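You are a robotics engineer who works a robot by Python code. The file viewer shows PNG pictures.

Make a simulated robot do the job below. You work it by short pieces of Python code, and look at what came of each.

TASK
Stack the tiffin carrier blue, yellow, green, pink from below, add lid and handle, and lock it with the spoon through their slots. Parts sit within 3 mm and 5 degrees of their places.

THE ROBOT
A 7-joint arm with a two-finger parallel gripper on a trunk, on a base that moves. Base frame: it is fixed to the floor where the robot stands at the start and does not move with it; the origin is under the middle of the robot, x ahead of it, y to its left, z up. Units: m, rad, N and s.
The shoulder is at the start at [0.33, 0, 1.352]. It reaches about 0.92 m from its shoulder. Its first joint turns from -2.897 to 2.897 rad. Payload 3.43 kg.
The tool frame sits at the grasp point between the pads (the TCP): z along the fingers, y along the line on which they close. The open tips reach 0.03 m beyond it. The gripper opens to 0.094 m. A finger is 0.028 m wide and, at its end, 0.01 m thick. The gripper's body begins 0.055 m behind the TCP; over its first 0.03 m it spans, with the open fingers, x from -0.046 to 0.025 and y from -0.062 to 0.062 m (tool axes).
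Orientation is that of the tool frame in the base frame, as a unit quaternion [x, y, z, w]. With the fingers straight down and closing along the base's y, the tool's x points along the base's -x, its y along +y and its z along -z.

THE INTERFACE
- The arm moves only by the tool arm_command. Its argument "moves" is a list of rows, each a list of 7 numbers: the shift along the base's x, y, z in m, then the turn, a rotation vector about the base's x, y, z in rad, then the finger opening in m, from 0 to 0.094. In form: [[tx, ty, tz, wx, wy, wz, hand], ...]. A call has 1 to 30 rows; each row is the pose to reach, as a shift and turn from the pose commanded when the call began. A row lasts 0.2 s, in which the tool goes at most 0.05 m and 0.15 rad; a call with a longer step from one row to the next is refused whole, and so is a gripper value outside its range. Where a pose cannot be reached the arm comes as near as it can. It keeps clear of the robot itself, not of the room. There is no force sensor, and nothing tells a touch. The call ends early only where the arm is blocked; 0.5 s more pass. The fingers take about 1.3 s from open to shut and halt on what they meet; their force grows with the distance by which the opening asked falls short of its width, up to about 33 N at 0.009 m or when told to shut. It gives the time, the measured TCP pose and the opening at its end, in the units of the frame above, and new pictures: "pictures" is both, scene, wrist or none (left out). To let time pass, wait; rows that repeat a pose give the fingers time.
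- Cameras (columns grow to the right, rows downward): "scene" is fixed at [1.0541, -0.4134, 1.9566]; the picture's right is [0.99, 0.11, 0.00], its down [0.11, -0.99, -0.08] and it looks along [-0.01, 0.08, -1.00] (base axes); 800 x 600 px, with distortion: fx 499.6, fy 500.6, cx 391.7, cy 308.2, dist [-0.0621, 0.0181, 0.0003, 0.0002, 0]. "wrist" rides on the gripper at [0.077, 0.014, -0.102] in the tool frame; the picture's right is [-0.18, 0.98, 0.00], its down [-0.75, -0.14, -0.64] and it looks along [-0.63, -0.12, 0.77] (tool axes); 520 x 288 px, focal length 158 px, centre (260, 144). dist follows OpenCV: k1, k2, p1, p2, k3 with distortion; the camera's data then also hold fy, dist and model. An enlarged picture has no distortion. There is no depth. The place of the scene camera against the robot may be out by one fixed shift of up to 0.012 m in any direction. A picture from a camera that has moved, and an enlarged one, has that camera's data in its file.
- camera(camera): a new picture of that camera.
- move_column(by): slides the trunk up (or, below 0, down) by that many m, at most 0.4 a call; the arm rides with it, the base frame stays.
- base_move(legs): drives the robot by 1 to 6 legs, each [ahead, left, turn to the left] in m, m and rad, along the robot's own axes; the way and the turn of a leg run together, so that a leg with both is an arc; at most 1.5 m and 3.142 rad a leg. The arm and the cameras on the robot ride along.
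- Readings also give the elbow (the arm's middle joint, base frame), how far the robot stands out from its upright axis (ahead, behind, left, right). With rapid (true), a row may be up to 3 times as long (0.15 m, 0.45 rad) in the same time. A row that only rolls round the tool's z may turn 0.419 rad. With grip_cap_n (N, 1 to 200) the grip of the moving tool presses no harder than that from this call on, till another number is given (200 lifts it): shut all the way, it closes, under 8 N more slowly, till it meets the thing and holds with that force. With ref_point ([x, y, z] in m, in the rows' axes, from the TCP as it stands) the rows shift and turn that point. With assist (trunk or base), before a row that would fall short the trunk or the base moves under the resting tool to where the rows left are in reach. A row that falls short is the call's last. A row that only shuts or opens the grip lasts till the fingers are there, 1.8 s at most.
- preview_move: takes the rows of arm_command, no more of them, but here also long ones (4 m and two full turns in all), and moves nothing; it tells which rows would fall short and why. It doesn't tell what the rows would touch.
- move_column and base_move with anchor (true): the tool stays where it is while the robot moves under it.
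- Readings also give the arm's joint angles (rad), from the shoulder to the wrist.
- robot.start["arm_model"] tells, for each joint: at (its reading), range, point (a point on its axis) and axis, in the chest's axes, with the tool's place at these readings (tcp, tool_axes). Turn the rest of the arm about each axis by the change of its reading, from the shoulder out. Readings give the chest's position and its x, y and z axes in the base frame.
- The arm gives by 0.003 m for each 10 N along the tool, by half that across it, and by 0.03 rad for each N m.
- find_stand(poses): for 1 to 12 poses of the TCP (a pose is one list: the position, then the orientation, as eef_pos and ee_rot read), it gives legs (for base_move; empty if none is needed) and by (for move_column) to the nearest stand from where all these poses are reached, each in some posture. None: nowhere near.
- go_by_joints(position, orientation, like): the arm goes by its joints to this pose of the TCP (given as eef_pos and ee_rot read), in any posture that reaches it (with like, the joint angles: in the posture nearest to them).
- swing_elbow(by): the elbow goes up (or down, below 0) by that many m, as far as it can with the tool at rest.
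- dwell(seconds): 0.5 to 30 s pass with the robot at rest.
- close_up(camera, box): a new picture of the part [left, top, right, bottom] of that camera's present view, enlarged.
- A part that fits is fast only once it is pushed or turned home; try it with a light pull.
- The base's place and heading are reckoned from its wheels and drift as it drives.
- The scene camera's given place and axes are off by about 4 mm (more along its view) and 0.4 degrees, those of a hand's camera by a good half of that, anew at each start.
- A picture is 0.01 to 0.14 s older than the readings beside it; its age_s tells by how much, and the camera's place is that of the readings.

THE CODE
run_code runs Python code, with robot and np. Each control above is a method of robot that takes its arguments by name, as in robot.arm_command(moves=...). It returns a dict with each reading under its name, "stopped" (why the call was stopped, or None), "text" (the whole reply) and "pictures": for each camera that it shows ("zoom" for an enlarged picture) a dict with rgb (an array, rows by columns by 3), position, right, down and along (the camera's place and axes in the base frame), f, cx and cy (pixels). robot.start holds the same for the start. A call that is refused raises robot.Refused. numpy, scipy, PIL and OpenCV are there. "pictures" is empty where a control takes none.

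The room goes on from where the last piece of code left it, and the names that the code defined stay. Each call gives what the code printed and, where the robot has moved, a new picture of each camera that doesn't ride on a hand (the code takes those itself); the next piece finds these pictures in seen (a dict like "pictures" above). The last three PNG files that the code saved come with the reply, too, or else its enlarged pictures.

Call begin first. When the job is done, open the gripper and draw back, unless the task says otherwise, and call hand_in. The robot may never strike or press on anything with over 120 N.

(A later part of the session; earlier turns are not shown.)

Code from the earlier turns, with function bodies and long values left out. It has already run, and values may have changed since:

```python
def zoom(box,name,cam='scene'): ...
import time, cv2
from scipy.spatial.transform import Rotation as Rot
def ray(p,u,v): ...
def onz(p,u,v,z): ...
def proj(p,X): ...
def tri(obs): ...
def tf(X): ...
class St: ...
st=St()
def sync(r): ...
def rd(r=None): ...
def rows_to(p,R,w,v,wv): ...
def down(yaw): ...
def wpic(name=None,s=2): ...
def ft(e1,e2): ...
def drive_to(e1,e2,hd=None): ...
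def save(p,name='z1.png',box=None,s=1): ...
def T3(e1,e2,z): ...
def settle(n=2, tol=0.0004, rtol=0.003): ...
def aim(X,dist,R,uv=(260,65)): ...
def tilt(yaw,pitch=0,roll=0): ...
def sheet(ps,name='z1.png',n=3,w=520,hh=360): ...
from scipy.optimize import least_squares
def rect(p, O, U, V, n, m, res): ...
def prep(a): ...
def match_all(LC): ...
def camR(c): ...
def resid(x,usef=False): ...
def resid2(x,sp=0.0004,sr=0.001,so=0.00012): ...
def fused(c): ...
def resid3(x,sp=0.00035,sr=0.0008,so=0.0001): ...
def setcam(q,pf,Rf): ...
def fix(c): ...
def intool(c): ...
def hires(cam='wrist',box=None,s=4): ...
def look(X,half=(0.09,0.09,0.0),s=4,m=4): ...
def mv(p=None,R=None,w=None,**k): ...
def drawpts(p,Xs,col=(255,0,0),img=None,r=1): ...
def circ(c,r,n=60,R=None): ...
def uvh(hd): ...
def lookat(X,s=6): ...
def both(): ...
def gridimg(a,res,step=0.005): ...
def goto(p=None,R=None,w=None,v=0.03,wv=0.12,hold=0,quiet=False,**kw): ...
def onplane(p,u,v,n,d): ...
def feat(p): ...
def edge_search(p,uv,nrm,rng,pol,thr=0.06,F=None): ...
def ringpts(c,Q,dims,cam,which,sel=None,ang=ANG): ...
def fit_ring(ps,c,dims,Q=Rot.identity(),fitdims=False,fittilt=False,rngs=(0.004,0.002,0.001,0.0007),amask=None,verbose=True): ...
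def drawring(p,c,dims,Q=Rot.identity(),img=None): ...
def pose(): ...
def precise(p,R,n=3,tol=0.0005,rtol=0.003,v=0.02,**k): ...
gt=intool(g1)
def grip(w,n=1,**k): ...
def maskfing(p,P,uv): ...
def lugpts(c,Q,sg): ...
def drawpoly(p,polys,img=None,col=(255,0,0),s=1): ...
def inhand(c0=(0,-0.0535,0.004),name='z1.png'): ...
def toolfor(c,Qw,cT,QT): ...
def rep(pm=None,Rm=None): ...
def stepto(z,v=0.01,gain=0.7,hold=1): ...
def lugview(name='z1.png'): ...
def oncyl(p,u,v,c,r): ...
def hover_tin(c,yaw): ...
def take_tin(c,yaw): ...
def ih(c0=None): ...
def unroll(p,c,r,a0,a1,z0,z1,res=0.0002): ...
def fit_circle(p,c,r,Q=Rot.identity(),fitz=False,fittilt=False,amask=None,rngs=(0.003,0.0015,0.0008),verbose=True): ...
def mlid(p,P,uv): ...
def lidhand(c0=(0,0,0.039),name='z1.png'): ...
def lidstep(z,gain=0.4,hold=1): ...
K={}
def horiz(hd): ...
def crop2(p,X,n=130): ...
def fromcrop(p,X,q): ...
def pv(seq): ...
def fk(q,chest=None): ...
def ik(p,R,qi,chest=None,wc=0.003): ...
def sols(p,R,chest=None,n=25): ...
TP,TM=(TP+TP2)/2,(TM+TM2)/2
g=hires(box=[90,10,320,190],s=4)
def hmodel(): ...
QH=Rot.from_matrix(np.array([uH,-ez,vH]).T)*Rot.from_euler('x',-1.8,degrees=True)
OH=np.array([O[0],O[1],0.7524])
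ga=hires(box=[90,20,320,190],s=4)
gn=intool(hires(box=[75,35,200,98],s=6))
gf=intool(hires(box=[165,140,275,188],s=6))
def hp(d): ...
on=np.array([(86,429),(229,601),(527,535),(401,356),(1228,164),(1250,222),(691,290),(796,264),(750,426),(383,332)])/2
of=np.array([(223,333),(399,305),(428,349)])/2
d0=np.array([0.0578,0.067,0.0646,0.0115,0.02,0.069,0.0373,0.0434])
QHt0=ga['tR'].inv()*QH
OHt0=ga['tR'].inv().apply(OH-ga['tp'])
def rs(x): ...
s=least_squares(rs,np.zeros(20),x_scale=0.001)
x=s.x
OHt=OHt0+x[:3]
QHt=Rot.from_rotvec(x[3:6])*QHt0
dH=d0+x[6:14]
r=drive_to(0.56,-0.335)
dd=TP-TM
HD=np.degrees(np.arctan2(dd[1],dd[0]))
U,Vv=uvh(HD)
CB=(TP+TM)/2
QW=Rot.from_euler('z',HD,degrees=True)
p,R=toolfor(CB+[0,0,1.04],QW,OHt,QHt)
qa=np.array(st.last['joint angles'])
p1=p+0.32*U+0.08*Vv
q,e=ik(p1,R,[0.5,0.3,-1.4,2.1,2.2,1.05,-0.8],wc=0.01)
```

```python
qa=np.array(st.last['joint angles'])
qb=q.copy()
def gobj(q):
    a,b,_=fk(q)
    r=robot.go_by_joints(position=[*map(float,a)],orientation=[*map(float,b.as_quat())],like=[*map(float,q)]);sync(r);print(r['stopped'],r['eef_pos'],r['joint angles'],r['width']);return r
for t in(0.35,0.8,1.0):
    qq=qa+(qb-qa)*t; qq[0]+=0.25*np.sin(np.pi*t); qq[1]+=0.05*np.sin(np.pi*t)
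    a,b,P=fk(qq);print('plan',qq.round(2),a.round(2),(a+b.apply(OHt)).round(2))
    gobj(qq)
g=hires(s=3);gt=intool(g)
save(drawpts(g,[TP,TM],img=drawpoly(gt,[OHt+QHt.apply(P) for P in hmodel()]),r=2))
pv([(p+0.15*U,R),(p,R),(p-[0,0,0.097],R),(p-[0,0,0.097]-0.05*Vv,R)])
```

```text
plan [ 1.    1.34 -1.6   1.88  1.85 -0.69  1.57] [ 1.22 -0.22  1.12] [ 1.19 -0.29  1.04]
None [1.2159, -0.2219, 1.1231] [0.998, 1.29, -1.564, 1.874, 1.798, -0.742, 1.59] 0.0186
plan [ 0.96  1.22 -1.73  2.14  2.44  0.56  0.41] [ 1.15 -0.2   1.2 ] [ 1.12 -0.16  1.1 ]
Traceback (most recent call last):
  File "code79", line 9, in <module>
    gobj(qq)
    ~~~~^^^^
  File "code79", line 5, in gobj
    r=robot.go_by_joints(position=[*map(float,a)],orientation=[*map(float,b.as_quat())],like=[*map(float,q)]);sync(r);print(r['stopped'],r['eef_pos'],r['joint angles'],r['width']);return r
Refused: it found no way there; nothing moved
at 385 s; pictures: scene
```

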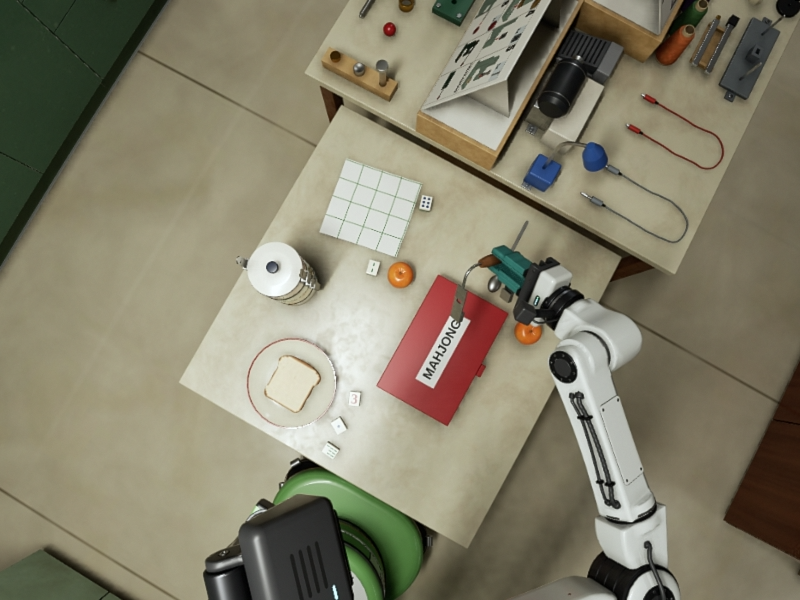

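```python
print(st.last['text'])
pv([(p1,R),(p+0.15*U,R),(p,R),(p-[0,0,0.097],R),(p-[0,0,0.097]-0.05*Vv,R)])
pv([(p1+0.1*Vv,R),(p+0.15*U,R),(p,R),(p-[0,0,0.097],R),(p-[0,0,0.097]-0.05*Vv,R)])
print('p1');a=sols(p1,R,n=40)
print('p');a=sols(p-[0,0,0.05],R,n=40)
```

```text
clock: 385.0
eef_pos: [1.2159, -0.2219, 1.1231]
ee_rot: [-0.106, 0.867, 0.362, -0.324]
width: 0.0186
joint angles: [0.998, 1.29, -1.564, 1.874, 1.798, -0.742, 1.59]
elbow: [1.413, -0.6742, 1.2414]
trunk travel left (down, up): [-0.54, 0.07]
robot x, y, heading: [0.9392, -1.0795, 1.175]
stands out: [0.931, 0.45, 0.301, 0.359]
chest position: [1.067, -0.7739, 1.3455]
chest axes: [[0.3879, 0.9217, -0.0002], [-0.9217, 0.3879, 0.0], [0.0001, 0.0002, 1.0]]
every row is in reach
every row is in reach
p1
[ 0.02  0.05 -0.52  2.09 -0.35 -0.56  1.89] margin 0.47 elbow [ 1.07 -0.72  0.98]
[ 1.53 -0.28 -1.51  2.04 -2.52  0.61 -2.39] margin 0.35 elbow [ 0.99 -0.7   0.99]
[ 0.68  1.39 -2.24  2.02 -0.71 -1.28 -2.61] margin 0.32 elbow [ 1.37 -0.58  1.26]
[-1.52  0.14  1.1   2.13 -0.18 -0.58  1.59] margin 0.44 elbow [ 1.02 -0.71  0.98]
[ 0.83  1.14 -1.78  2.25  2.7   1.11 -0.11] margin 0.16 elbow [ 1.37 -0.63  1.18]
[-1.24  0.08  0.78  2.11 -0.25 -0.57  1.73] margin 0.45 elbow [ 1.04 -0.72  0.98]
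[-2.2  -0.2   1.6   2.06 -0.53 -0.58  2.22] margin 0.51 elbow [ 1.13 -0.72  0.98]
[-1.6   0.26  1.61  2.04 -2.54  0.6  -2.35] margin 0.33 elbow [ 0.99 -0.71  0.99]
[-1.1   0.07  1.    2.08 -2.72  0.56 -1.99] margin 0.14 elbow [ 1.06 -0.72  0.98]
[ 1.48 -0.37 -1.75  2.18  0.08 -0.66  1.15] margin 0.39 elbow [ 0.94 -0.7   1.  ]
[-2.18 -0.8   1.53  2.23  2.79  0.88 -0.52] margin 0.07 elbow [ 1.32 -0.68  1.09]
[-1.28  1.46  1.96  2.25  0.42 -1.36 -0.24] margin 0.32 elbow [ 0.8  -0.51  1.29]
[-2.28 -1.01  1.13  2.01 -0.8  -1.   -3.  ] margin 0.00 elbow [ 1.35 -0.65  1.13]
[-1.33  1.35  2.21  2.02 -2.42  1.26  2.67] margin 0.34 elbow [ 0.8  -0.54  1.24]
p
[-0.18  1.05 -2.02  1.74 -0.58 -1.82 -2.85] margin 0.16 elbow [ 1.1  -0.46  1.15]
[ 0.93 -1.05 -1.44  1.86  0.02  0.    0.51] margin 0.10 elbow [ 0.75 -0.81  1.16]
[ 0.85 -0.43 -1.66  2.03  2.05  0.5  -1.03] margin 0.53 elbow [ 0.91 -0.79  1.01]
[-1.74  0.16  0.69  2.04  2.03  0.83 -0.8 ] margin 0.53 elbow [ 0.99 -0.73  0.98]
[-1.54  0.19  0.39  1.64 -1.47 -0.84  2.85] margin 0.15 elbow [ 0.98 -0.72  0.99]
[-2.19  1.15  1.84  2.01  0.85 -0.23 -0.36] margin 0.56 elbow [ 0.73 -0.81  1.18]
[-2.15  1.15  1.84  1.68 -0.92  0.24  1.38] margin 0.71 elbow [ 0.73 -0.8   1.18]
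[ 0.87 -0.72 -1.36  1.74 -2.61 -0.12 -2.8 ] margin 0.20 elbow [ 0.83 -0.81  1.06]
[ 0.97 -0.38 -1.88  1.64 -1.71 -0.56  2.86] margin 0.14 elbow [ 0.91 -0.77  1.01]
[-2.27  0.72  1.78  1.74 -2.61 -0.12 -2.8 ] margin 0.20 elbow [ 0.83 -0.81  1.06]
[ 2.73 -0.2   2.34  2.03  2.07  1.07 -0.67] margin 0.14 elbow [ 1.04 -0.67  0.99]
[-0.76  1.77 -2.5   1.76 -2.67  1.88  0.99] margin 0.07 elbow [ 0.91 -0.44  1.39]
[ 2.64 -0.23  2.29  1.65 -1.3  -1.07  2.9 ] margin 0.10 elbow [ 1.03 -0.67  0.99]
[-0.79  0.19 -0.5   1.64 -1.36 -0.99  2.88] margin 0.12 elbow [ 1.01 -0.69  0.99]
[-2.19  1.06  1.72  1.77 -0.38  0.08  0.9 ] margin 0.67 elbow [ 0.75 -0.81  1.16]
[-0.87  0.14 -0.27  2.04  2.05  0.97 -0.73] margin 0.53 elbow [ 1.02 -0.7   0.98]
at 385 s; pictures: scene
```

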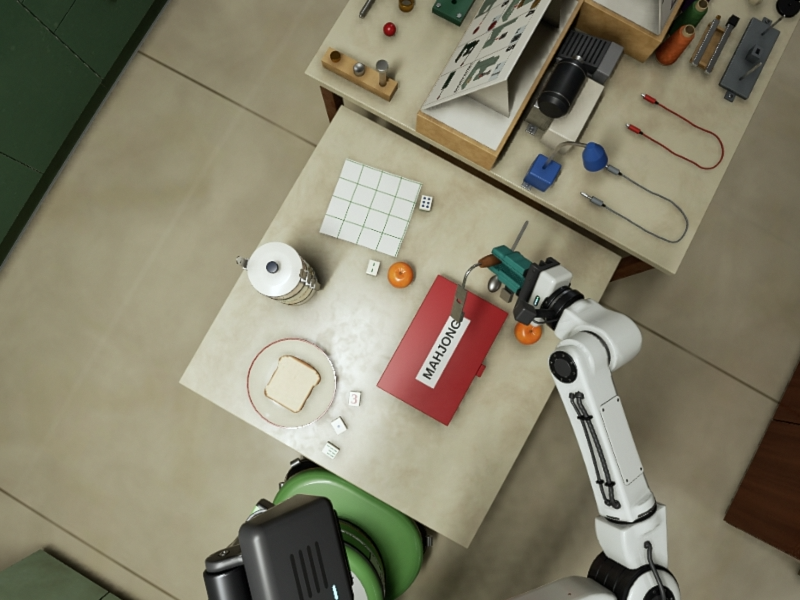

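```python
mv(p1,R,v=0.015,wv=0.06);print(st.last['joint angles'],st.last['elbow'])
mv(p+0.17*U,R,v=0.015);print(st.last['joint angles'],st.last['elbow'])
g=hires(s=3);gt=intool(g)
save(drawpts(g,[TP,TM],img=drawpoly(gt,[OHt+QHt.apply(P) for P in hmodel()]),r=2))
```

```text
at [ 1.1135 -0.2259  1.1503] err [-0.3 -0.8  1.9] rot err [ 5.3  3.7 -3.6] w 0.0186
[0.963, 0.225, -1.58, 2.058, -0.564, -0.59, 2.283] [1.1364, -0.7214, 0.983]
at [ 0.9565 -0.294   1.149 ] err [-1.4 -1.3  0.6] rot err [ 1.2  8.1 -2.1] w 0.0186
[1.166, 0.11, -2.162, 2.105, -1.038, -0.822, 2.524] [1.0858, -0.7408, 0.9736]
at 392 s; pictures: scene, z1.png
```

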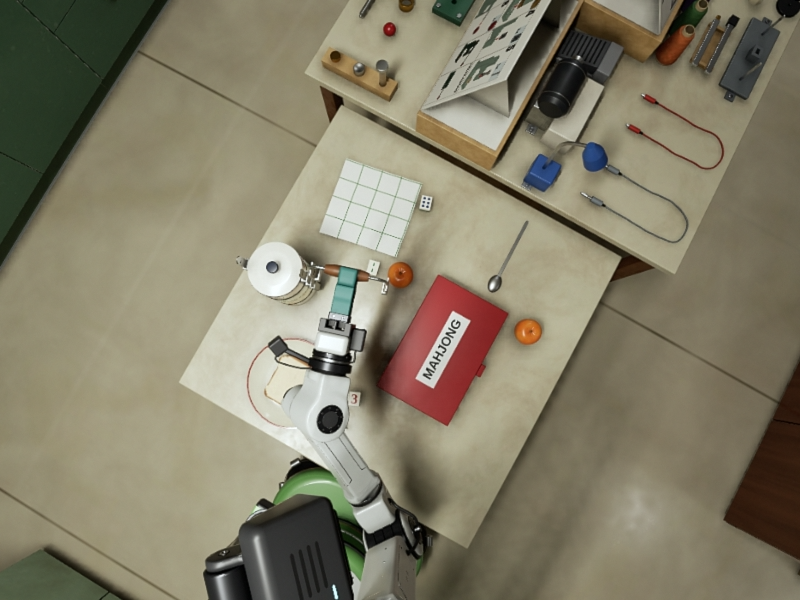

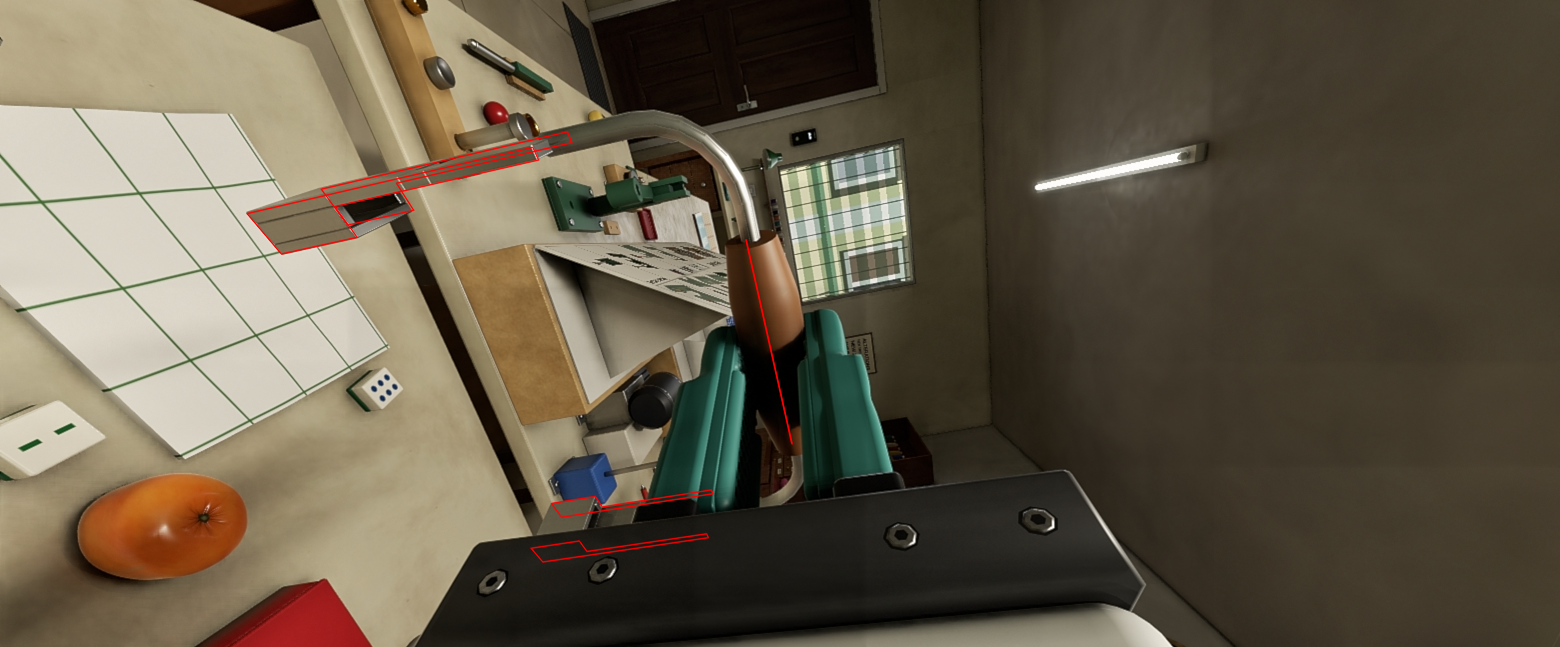

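```python
tv=[]
for du,dv,dz in[(0.0,0,0.0),(-0.05,-0.05,-0.02),(-0.03,0.04,0.0),(0.03,-0.06,-0.03)]:
    if dz<-0.01: mv(p+du*U+dv*Vv,R,v=0.015,quiet=True)
    else: mv([st.p[0],st.p[1],p[2]],R,v=0.015,quiet=True)
    mv(p+du*U+dv*Vv+[0,0,dz],R,v=0.015);print(st.last['joint angles'],st.last['elbow']);both()
mv([st.p[0],st.p[1],p[2]],R,v=0.015,quiet=True)
sheet([drawpts(a,[TP],r=1.2) for a,b in tv]+[drawpts(b,[TM],r=1.2) for a,b in tv],'z2.png',n=4,w=390,hh=220)
sheet([crop2(a,TP) for a,b in tv]+[crop2(b,TM) for a,b in tv],n=4,w=390,hh=390)
```

```text
at [ 0.7873 -0.28    1.1489] err [-1.1 -1.1  0.5] rot err [ 1.   2.5 -5. ] w 0.0186
[1.114, -0.377, -2.122, 1.735, -1.503, -0.668, 2.618] [0.9103, -0.7501, 1.0073]
at [ 0.7332 -0.3241  1.1285] err [-1.3  0.6  0.1] rot err [ 5.4  5.1 -5. ] w 0.0186
[0.997, -0.368, -2.142, 1.656, -1.665, -0.794, 2.794] [0.9125, -0.7655, 1.0055]
at [ 0.7609 -0.2366  1.1489] err [-0.9  0.   0.5] rot err [ 1.1  5.3 -5. ] w 0.0186
[1.258, -0.51, -2.154, 1.559, -1.648, -0.564, 2.71] [0.8712, -0.7257, 1.0294]
at [ 0.8147 -0.3409  1.1183] err [ 1.2  0.2 -0.1] rot err [ 2.6  6.6 -3.6] w 0.0186
[0.805, -0.086, -2.046, 1.878, -1.431, -0.93, 2.744] [1.0081, -0.7592, 0.9763]
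at 406 s; pictures: scene, z2.png, z1.png
```

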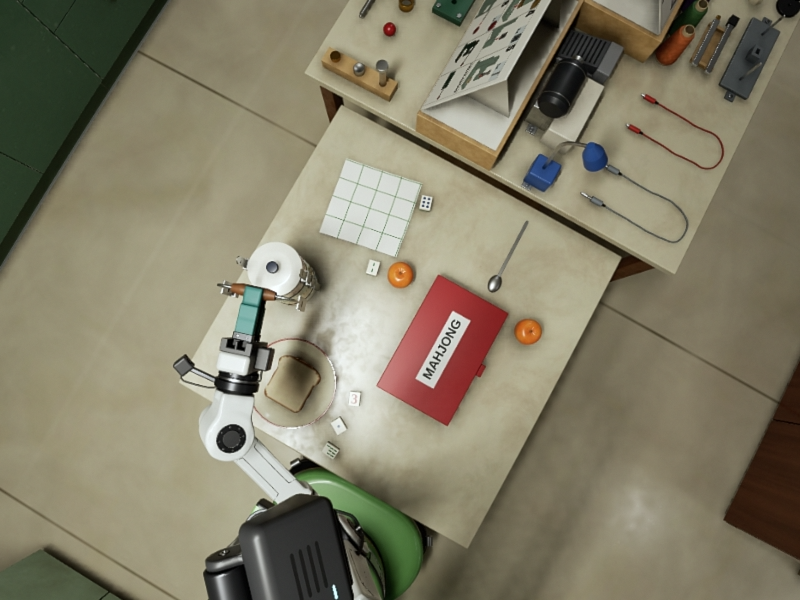

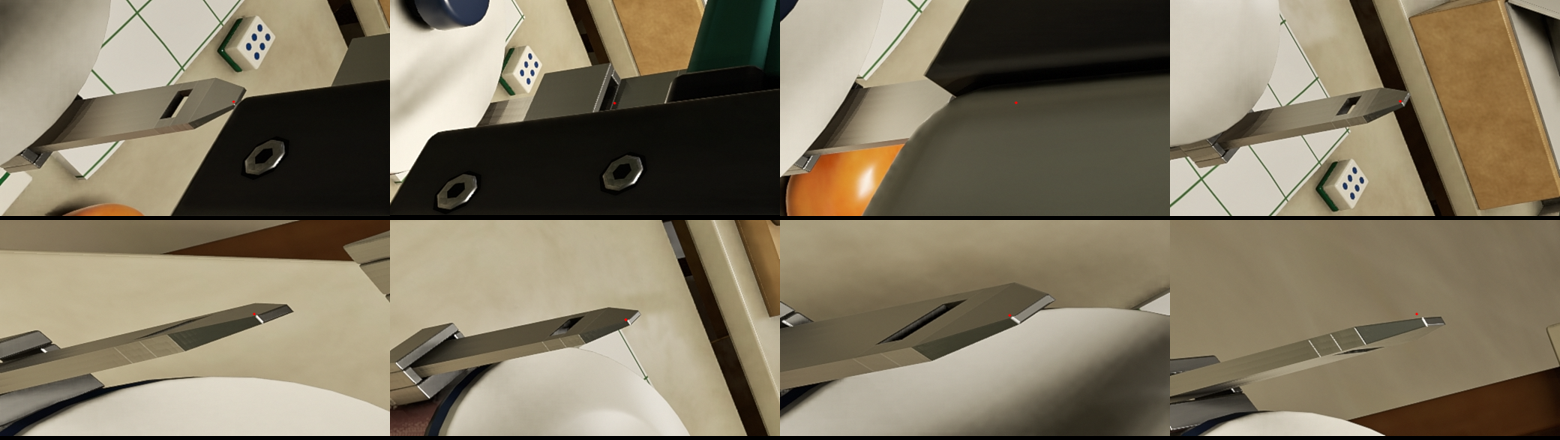

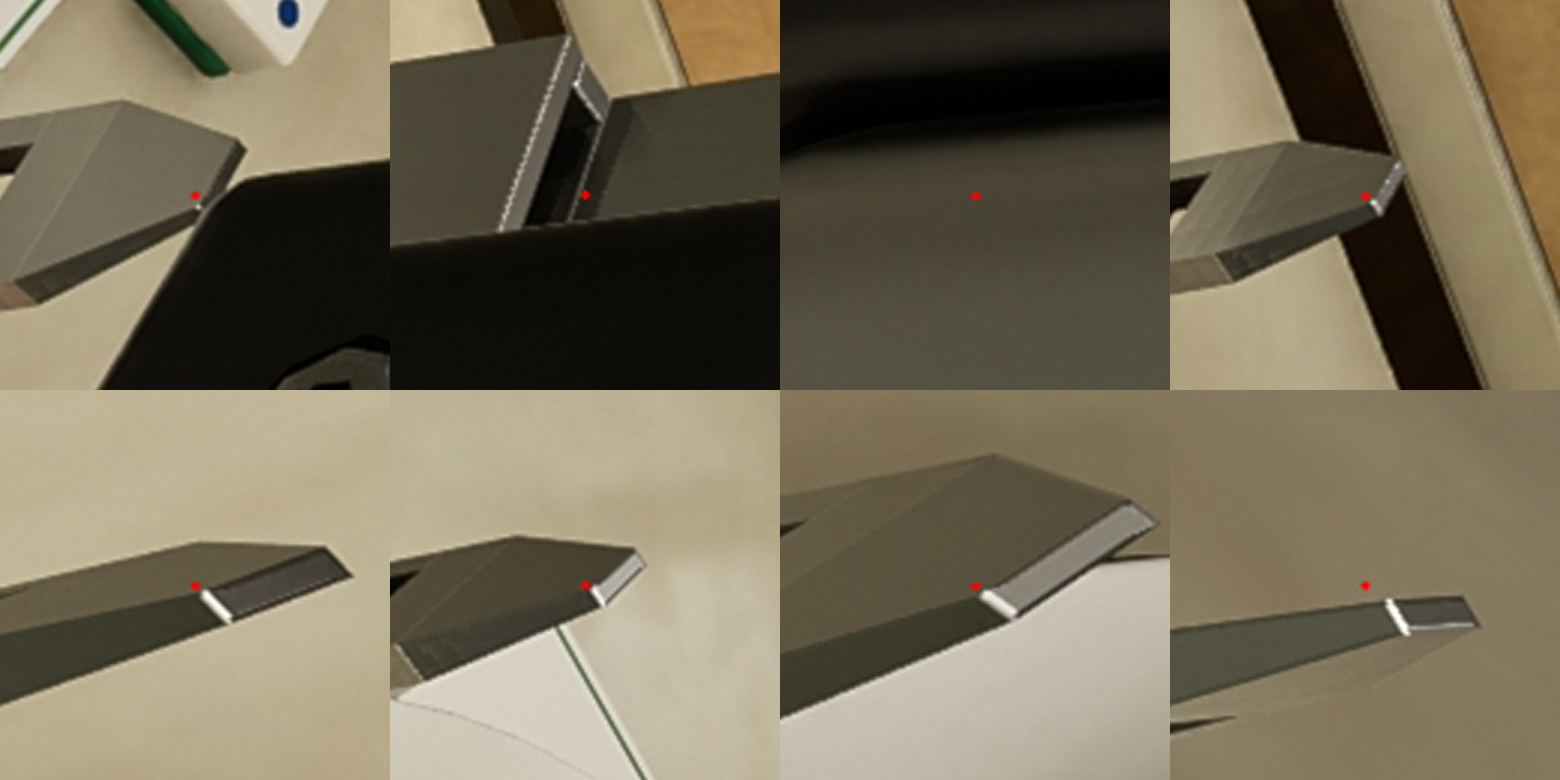

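```python
oP=[fromcrop(tv[i][0],TP,q) for i,q in[(0,(222,177)),(3,(219,186))]]
oM=[fromcrop(tv[i][1],TM,q) for i,q in enumerate([(277,194),(229,187),(290,168),(264,225)])]
print(tri(oP),TP);print(tri(oM),TM)
def fit_tips(oP,oM,zprior=0.0008):
    def tips(x):
        u,v=uvh(HD+np.degrees(x[3]));c=CB+[x[0],x[1],1.0052+x[2]];return c+0.062*u,c-0.062*u
    def rs(x):
        out=[[x[2]/zprior,x[3]/0.008]]
        for X,ob in zip(tips(x),(oP,oM)):
            for p_,u,v in ob:
                o,d=ray(p_,u,v);e=X-o;out.append((e-d*(e@d))/0.0005)
        return np.concatenate(out)
    s=least_squares(rs,np.zeros(4),x_scale=0.001);print(s.x,s.fun.round(1));return tips(s.x),s.x
(TP,TM),x=fit_tips(oP,oM)
HD=HD+np.degrees(x[3]);U,Vv=uvh(HD);CB=(TP+TM)/2;CB[2]=0;QW=Rot.from_euler('z',HD,degrees=True);print(HD,CB,TP,TM)
def hstep(z,v=0.008,gain=0.5,hold=1):
    p,R=toolfor(CB+[0,0,z],QW,OHt,QHt)
    goto(p+st.off,Rot.from_rotvec(st.roff)*R,v=v,hold=hold,quiet=True)
    pm,Rm=pose();c=pm+Rm.apply(OHt);Qw=Rm*QHt;o=[]
    for sg in(1,-1):
        d=c+Qw.apply([sg*0.0622,0,0])-(CB+sg*0.062*U);o.append([d@U*1000,d@Vv*1000])
    up=Qw.apply([0,0,1])
    print('sleeve z %.4f'%c[2],'offs (u,v)',np.round(o,1).tolist(),'tilt',round(up@U*1000,1),round(up@Vv*1000,1))
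    dr=gain*(R*Rm.inv()).as_rotvec()
    st.roff=st.roff+dr; st.off=st.off+gain*((CB+[0,0,z])-c)-np.cross(dr,Rm.apply(OHt))
for z in(1.04,1.03,1.022,1.016): hstep(z,v=0.012,gain=0.6)
def hview():
    g=hires(box=[55,45,142,98],s=6);g2=hires(box=[135,145,222,193],s=6)
    ims=[]
    for a,sg in((g,-1),(g2,1)):
        c=a['tp']+a['tR'].apply(OHt);Qw=a['tR']*QHt
        im=drawpts(a,[TM if sg<0 else TP],r=1.5)
        im=drawpts(a,[c+Qw.apply([sg*0.0622,0,-(c[2]-TP[2])])],img=im,col=(0,255,0),r=1.5)
        ims.append(cv2.resize(im,None,fx=1.5,fy=1.5,interpolation=cv2.INTER_CUBIC))
    sheet(ims,n=2,w=785,hh=480);return g,g2
g,g2=hview()
zz=zoom([215,225,335,315],'z2.png')
```

```text
(array([ 0.8495, -0.2578,  1.0062]), [0.0001, 0.0001]) [ 0.8488 -0.2595  1.0052]
(array([ 0.7262, -0.2468,  1.0056]), [0.0002, 0.0001, 0.0002, 0.0005]) [ 0.7249 -0.2494  1.0051]
[ 0.0011  0.0024  0.0005 -0.0028] [ 0.6 -0.3 -0.2  0.3  0.1 -0.3 -0.1 -0.4  0.4  0.1  0.2  0.4 -0.2  0.
  0.5  0.1  0.2 -0.8 -0.2 -0.4]
-4.796381108175038 [ 0.788  -0.2521  0.    ] [ 0.8498 -0.2573  1.0057] [ 0.7262 -0.2469  1.0057]
sleeve z 1.0411 offs (u,v) [[-1.4, 0.5], [-1.8, 0.8]] tilt 6.2 -3.3
sleeve z 1.0292 offs (u,v) [[0.4, 1.4], [0.0, 1.4]] tilt -3.5 -4.3
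sleeve z 1.0220 offs (u,v) [[0.5, 0.9], [0.1, 1.0]] tilt -3.7 -3.3
sleeve z 1.0161 offs (u,v) [[-0.7, -0.0], [-1.1, -0.0]] tilt 5.1 -2.8
at 410 s; pictures: scene, z1.png, z2.png
```

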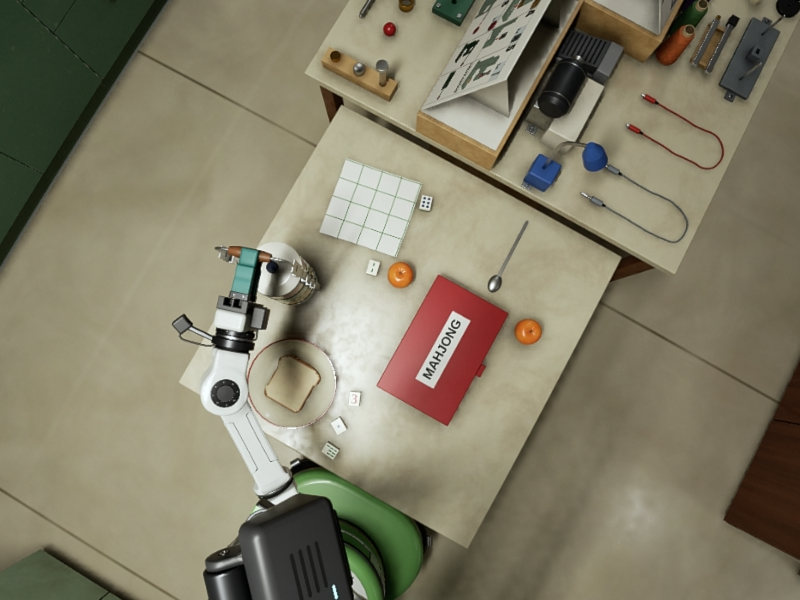

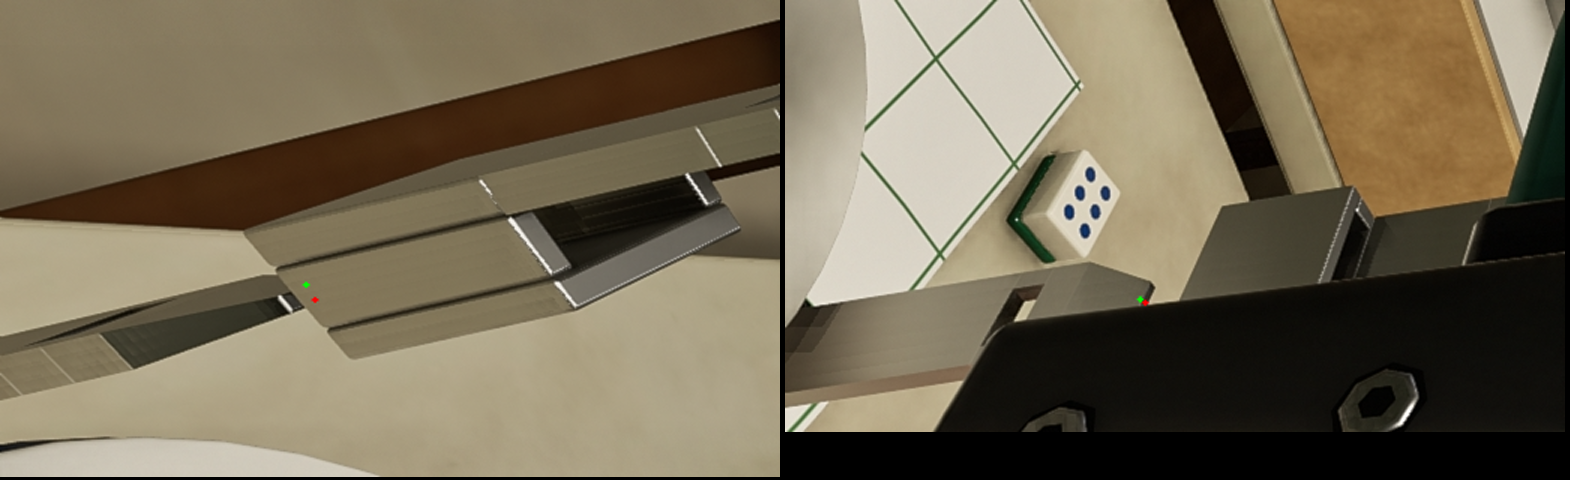

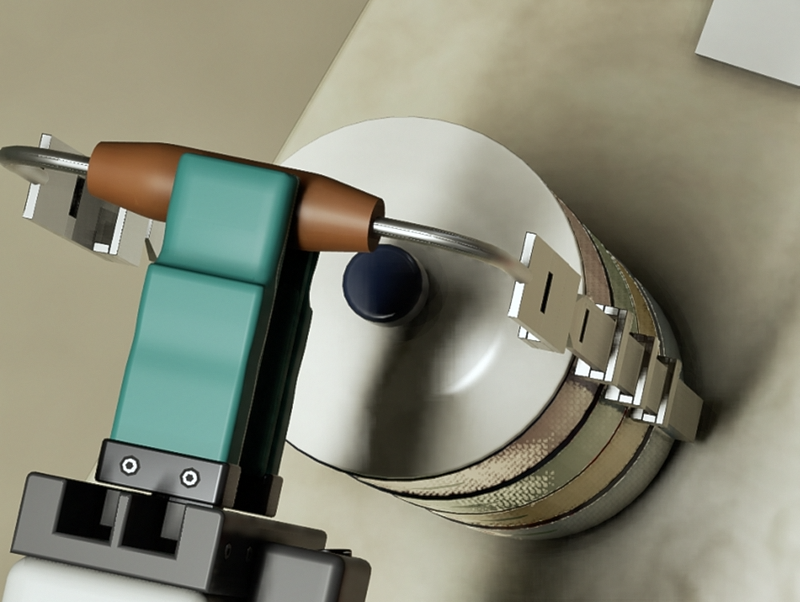

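```python
def hstep(z,v=0.008,gain=0.5,hold=1,rg=0.15):
    p,R=toolfor(CB+[0,0,z],QW,OHt,QHt)
    goto(p+st.off,Rot.from_rotvec(st.roff)*R,v=v,hold=hold,quiet=True)
    pm,Rm=pose();c=pm+Rm.apply(OHt);Qw=Rm*QHt;o=[]
    for sg in(1,-1):
        d=c+Qw.apply([sg*0.0622,0,0])-(CB+sg*0.062*U);o.append([d@U*1000,d@Vv*1000])
    up=Qw.apply([0,0,1])
    print('sleeve z %.4f'%c[2],'offs (u,v)',np.round(o,1).tolist(),'tilt',round(up@U*1000,1),round(up@Vv*1000,1))
    dr=rg*(R*Rm.inv()).as_rotvec()
    st.roff=st.roff+dr; st.off=st.off+gain*((CB+[0,0,z])-c)-np.cross(dr,Rm.apply(OHt))
hstep(1.012,gain=0.4);hstep(1.009,gain=0.0)
g,g2=hview()
```

```text
sleeve z 1.0126 offs (u,v) [[1.0, -1.6], [0.6, -1.6]] tilt -2.7 5.3
sleeve z 1.0084 offs (u,v) [[-1.2, -1.2], [-1.6, -1.2]] tilt -1.4 2.3
at 411 s; pictures: scene, z1.png
```

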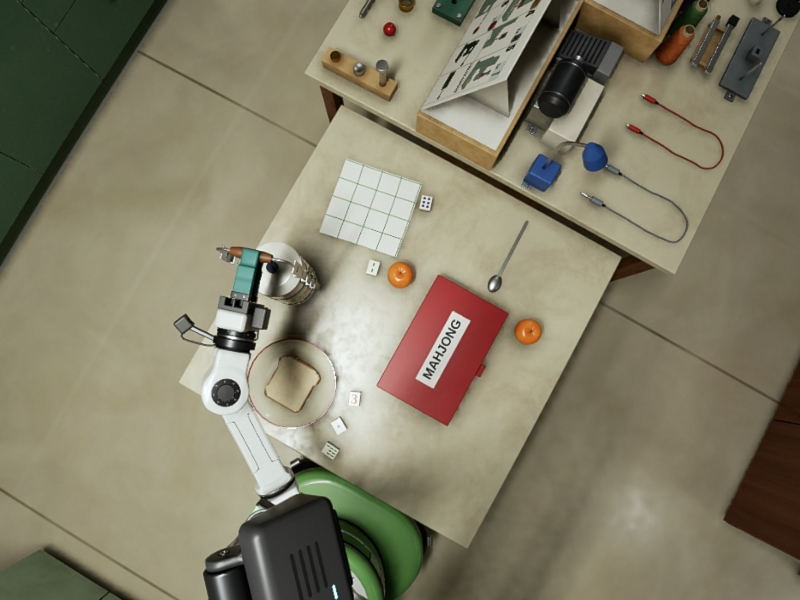

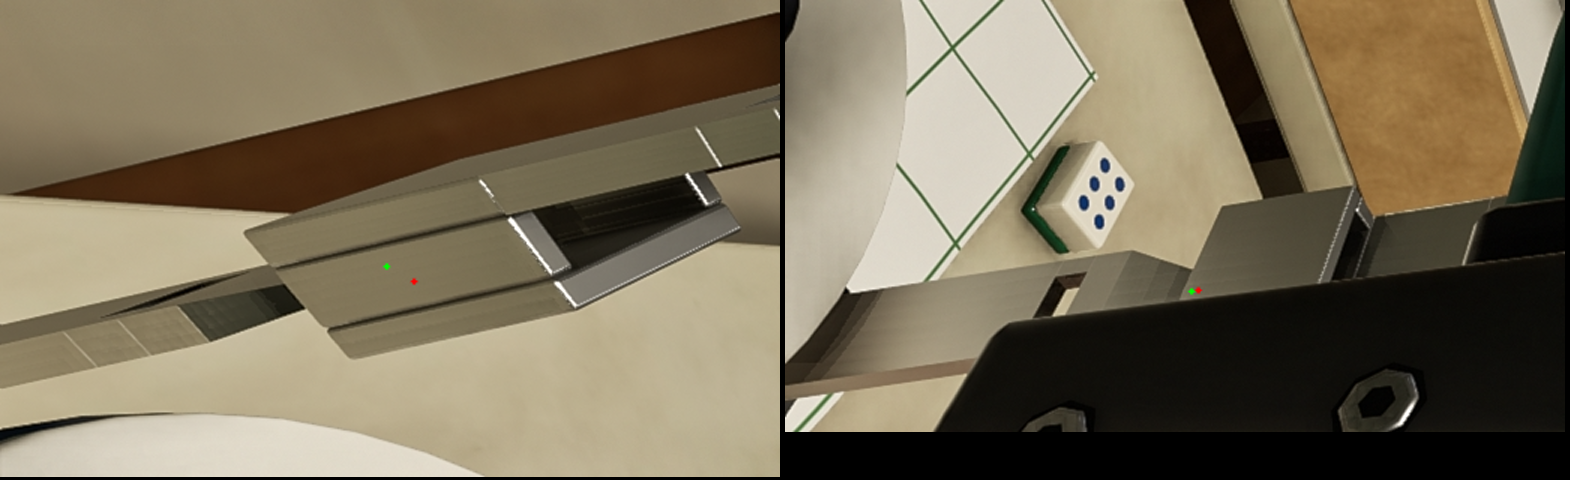

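```python
def inH(g,u,v,y):
    t=intool(g);o,d=ray(t,u,v);o=QHt.inv().apply(o-OHt);d=QHt.inv().apply(d);return o+d*(y-o[1])/d[1]
for q in[(178,311),(208,342)]: print(inH(g,q[0]/1.5,q[1]/1.5,-0.008)*1000)
for q in[(275,269),(328,330)]: print('sleeve',inH(g,q[0]/1.5,q[1]/1.5,-0.0116)*1000)
t=intool(g2);o,d=ray(t,(1128-785)/1.5,250/1.5);o=QHt.inv().apply(o-OHt);d=QHt.inv().apply(d);print('far',(o+d*(0.0610-o[0])/d[0])*1000)
```

```text
[-63.1749  -8.     -13.7642]
[-60.6661  -8.     -13.6185]
sleeve [-64.768  -11.6     -0.0442]
sleeve [-60.1104 -11.6      0.0476]
far [ 61.       8.8317 -15.2777]
at 411 s; pictures: none, as the robot has not moved
```

```python
st.off=st.off+0.0006*Vv
for z in(1.005,1.001,0.997): hstep(z,gain=0.0,rg=0.0,v=0.004)
g,g2=hview()
hstep(0.992,gain=0.2,rg=0,v=0.004);hstep(0.986,gain=0.2,rg=0,v=0.004);hstep(0.978,gain=0.2,rg=0,v=0.004)
g=hires(box=[55,45,200,110],s=5);save(drawpoly(intool(g),[OHt+QHt.apply(P) for P in hmodel()]),'z3.png',s=1.5)
zz=zoom([215,225,335,315],'z2.png')
```

```text
sleeve z 1.0046 offs (u,v) [[-0.4, 0.5], [-0.8, 0.4]] tilt -1.5 3.4
sleeve z 1.0022 offs (u,v) [[-1.2, 0.5], [-1.6, 0.4]] tilt -2.9 2.8
sleeve z 0.9975 offs (u,v) [[-0.7, 1.5], [-1.1, 1.5]] tilt -1.2 2.9
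sleeve z 0.9926 offs (u,v) [[-0.2, 0.7], [-0.6, 0.6]] tilt -2.2 2.9
sleeve z 0.9868 offs (u,v) [[-0.1, 0.4], [-0.5, 0.5]] tilt -1.5 0.6
sleeve z 0.9784 offs (u,v) [[0.5, -0.6], [0.1, -0.6]] tilt -1.1 -0.9
at 416 s; pictures: scene, z1.png, z3.png, z2.png
```

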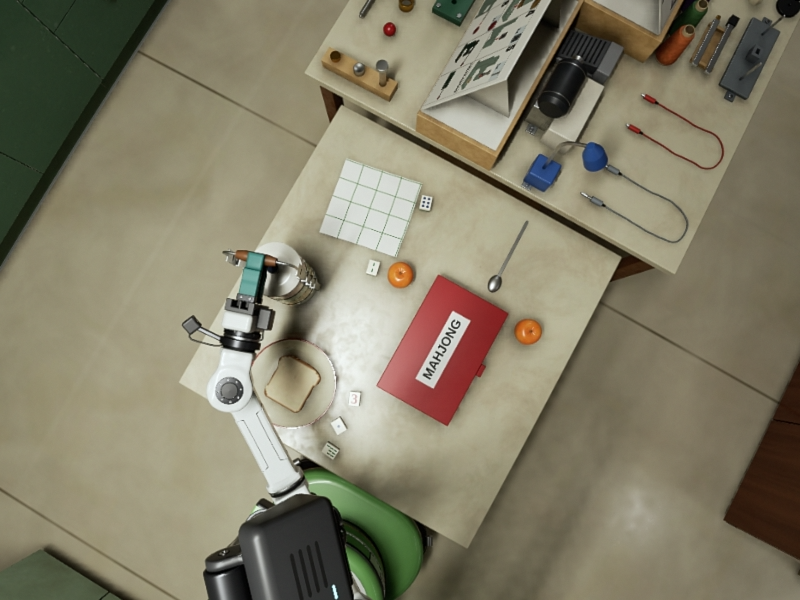

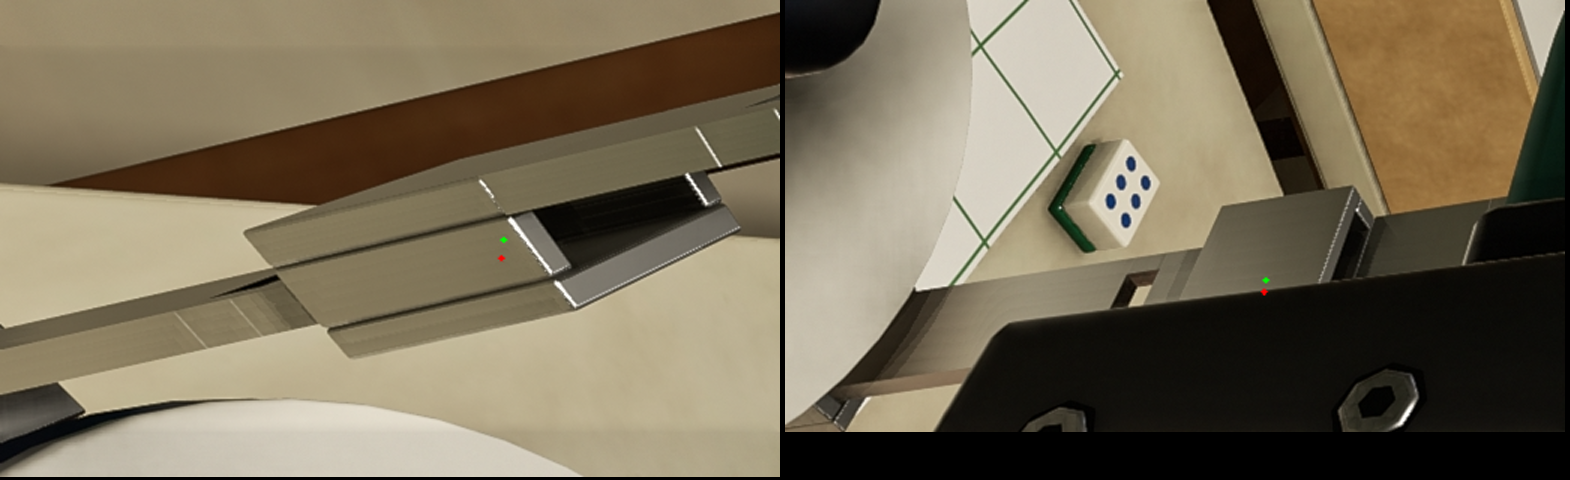

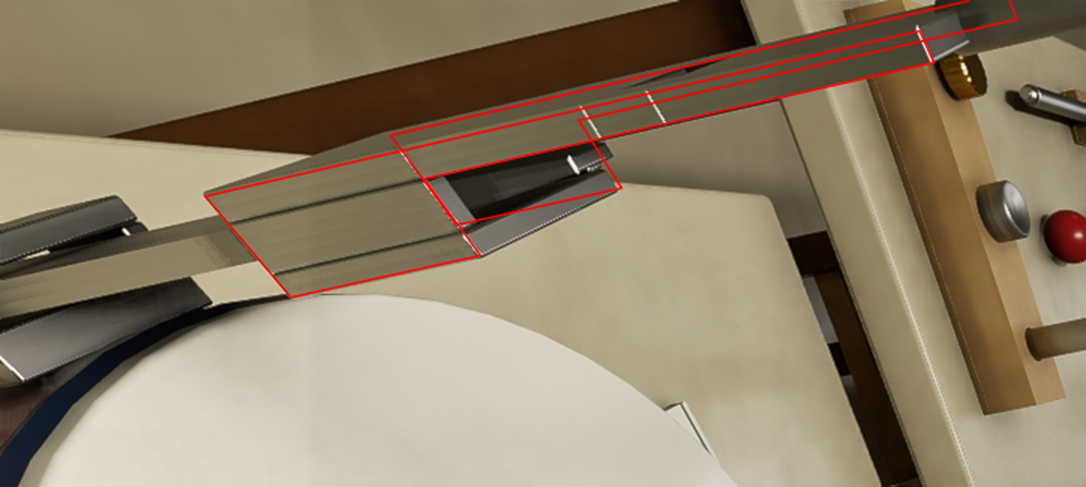

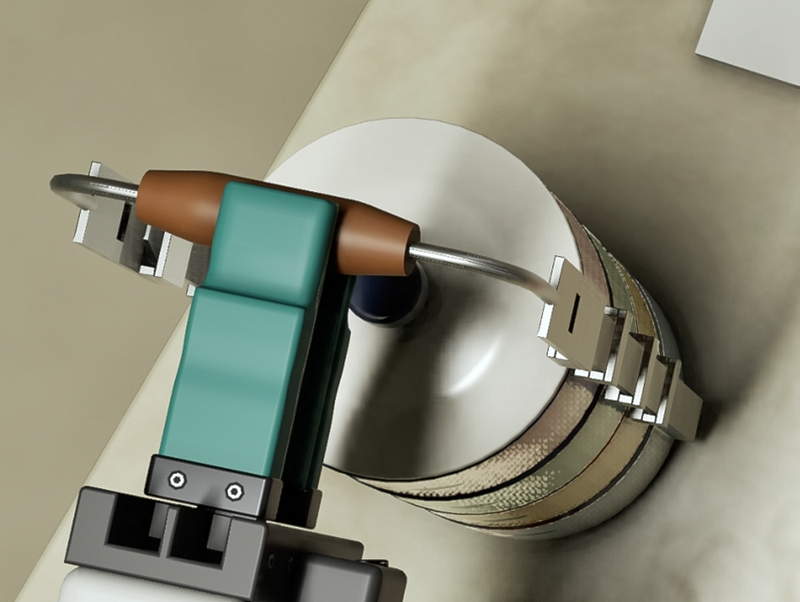

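```python
for z in(0.968,0.958,0.951): hstep(z,gain=0.3,rg=0,v=0.005)
for z in(0.948,0.946,0.944): hstep(z,gain=0.0,rg=0,v=0.003,hold=2)
print(st.last['joint angles'])
g=hires(box=[55,45,200,110],s=6);save(drawpoly(intool(g),[OHt+QHt.apply(P) for P in hmodel()]),'z1.png',s=1.5)
g2=hires(box=[135,145,222,193],s=6);save(g2,'z3.png',s=1.5)
zz=zoom([215,225,335,315],'z2.png')
```

```text
sleeve z 0.9685 offs (u,v) [[-0.8, 0.3], [-1.2, 0.4]] tilt -2.1 1.4
sleeve z 0.9577 offs (u,v) [[-0.6, 0.4], [-1.0, 0.3]] tilt -3.6 2.9
sleeve z 0.9494 offs (u,v) [[-0.7, 0.7], [-1.1, 0.8]] tilt -2.7 4.0
sleeve z 0.9466 offs (u,v) [[0.2, -0.7], [-0.2, -0.5]] tilt -2.5 1.1
sleeve z 0.9460 offs (u,v) [[0.2, -0.2], [-0.2, -0.2]] tilt -1.6 1.0
sleeve z 0.9457 offs (u,v) [[0.9, -0.5], [0.5, -0.4]] tilt -0.5 0.7
[1.4, -0.171, -2.498, 1.543, -1.611, -0.777, 3.021]
at 420 s; pictures: scene, z1.png, z3.png, z2.png
```

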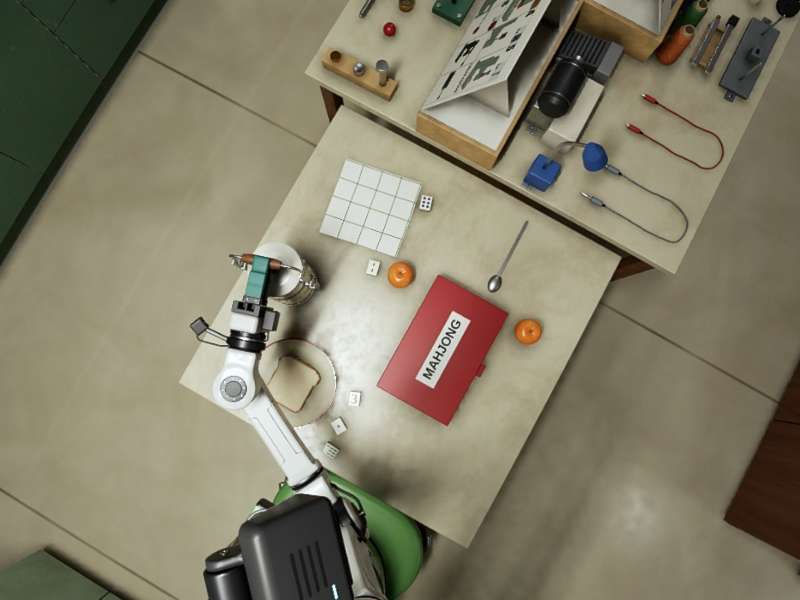

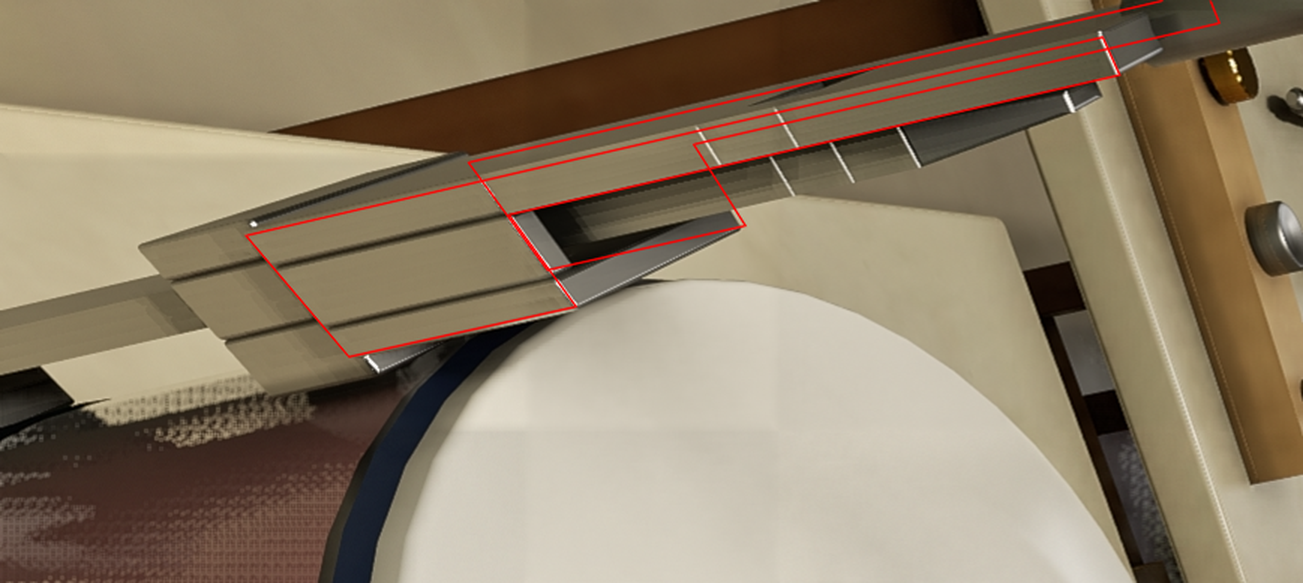

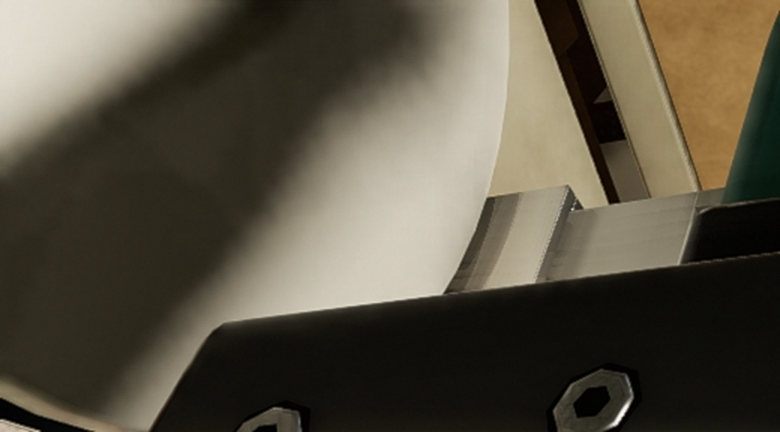

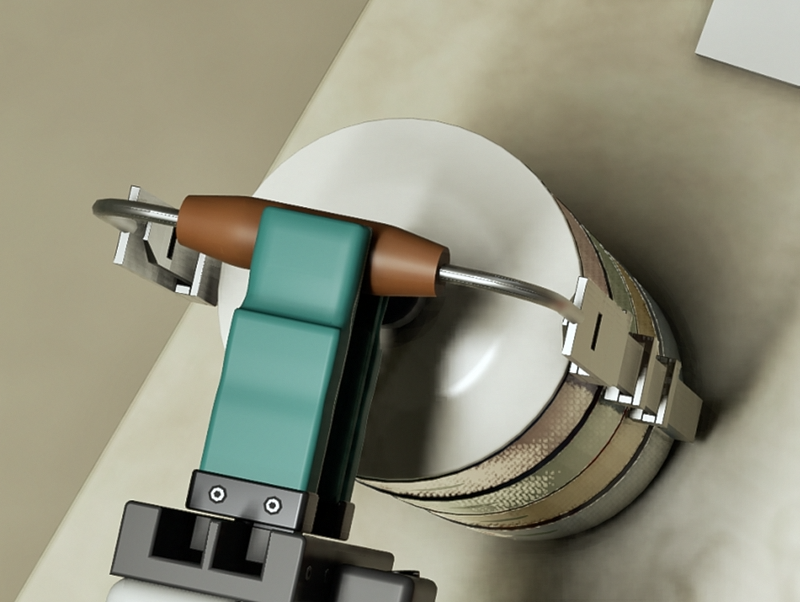

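```python
hstep(0.9455,gain=0,rg=0,hold=2)
pv([(st.p-0.02*Vv+[0,0,0.002],st.R),(st.p-0.05*Vv+[0,0,0.008],st.R),(st.p-0.06*Vv+[0,0,0.08],st.R)])
grip(0.05,2)
g=hires(box=[55,45,200,110],s=6);save(drawpoly(intool(g),[OHt+QHt.apply(P) for P in hmodel()]),'z1.png',s=1.5)
zz=zoom([215,225,335,315],'z2.png')
```

```text
sleeve z 0.9460 offs (u,v) [[1.1, -0.4], [0.7, -0.4]] tilt -2.4 3.5
every row is in reach
width 0.0497 None [0.7886, -0.2774, 1.0541]
at 422 s; pictures: scene, z1.png, z2.png
```

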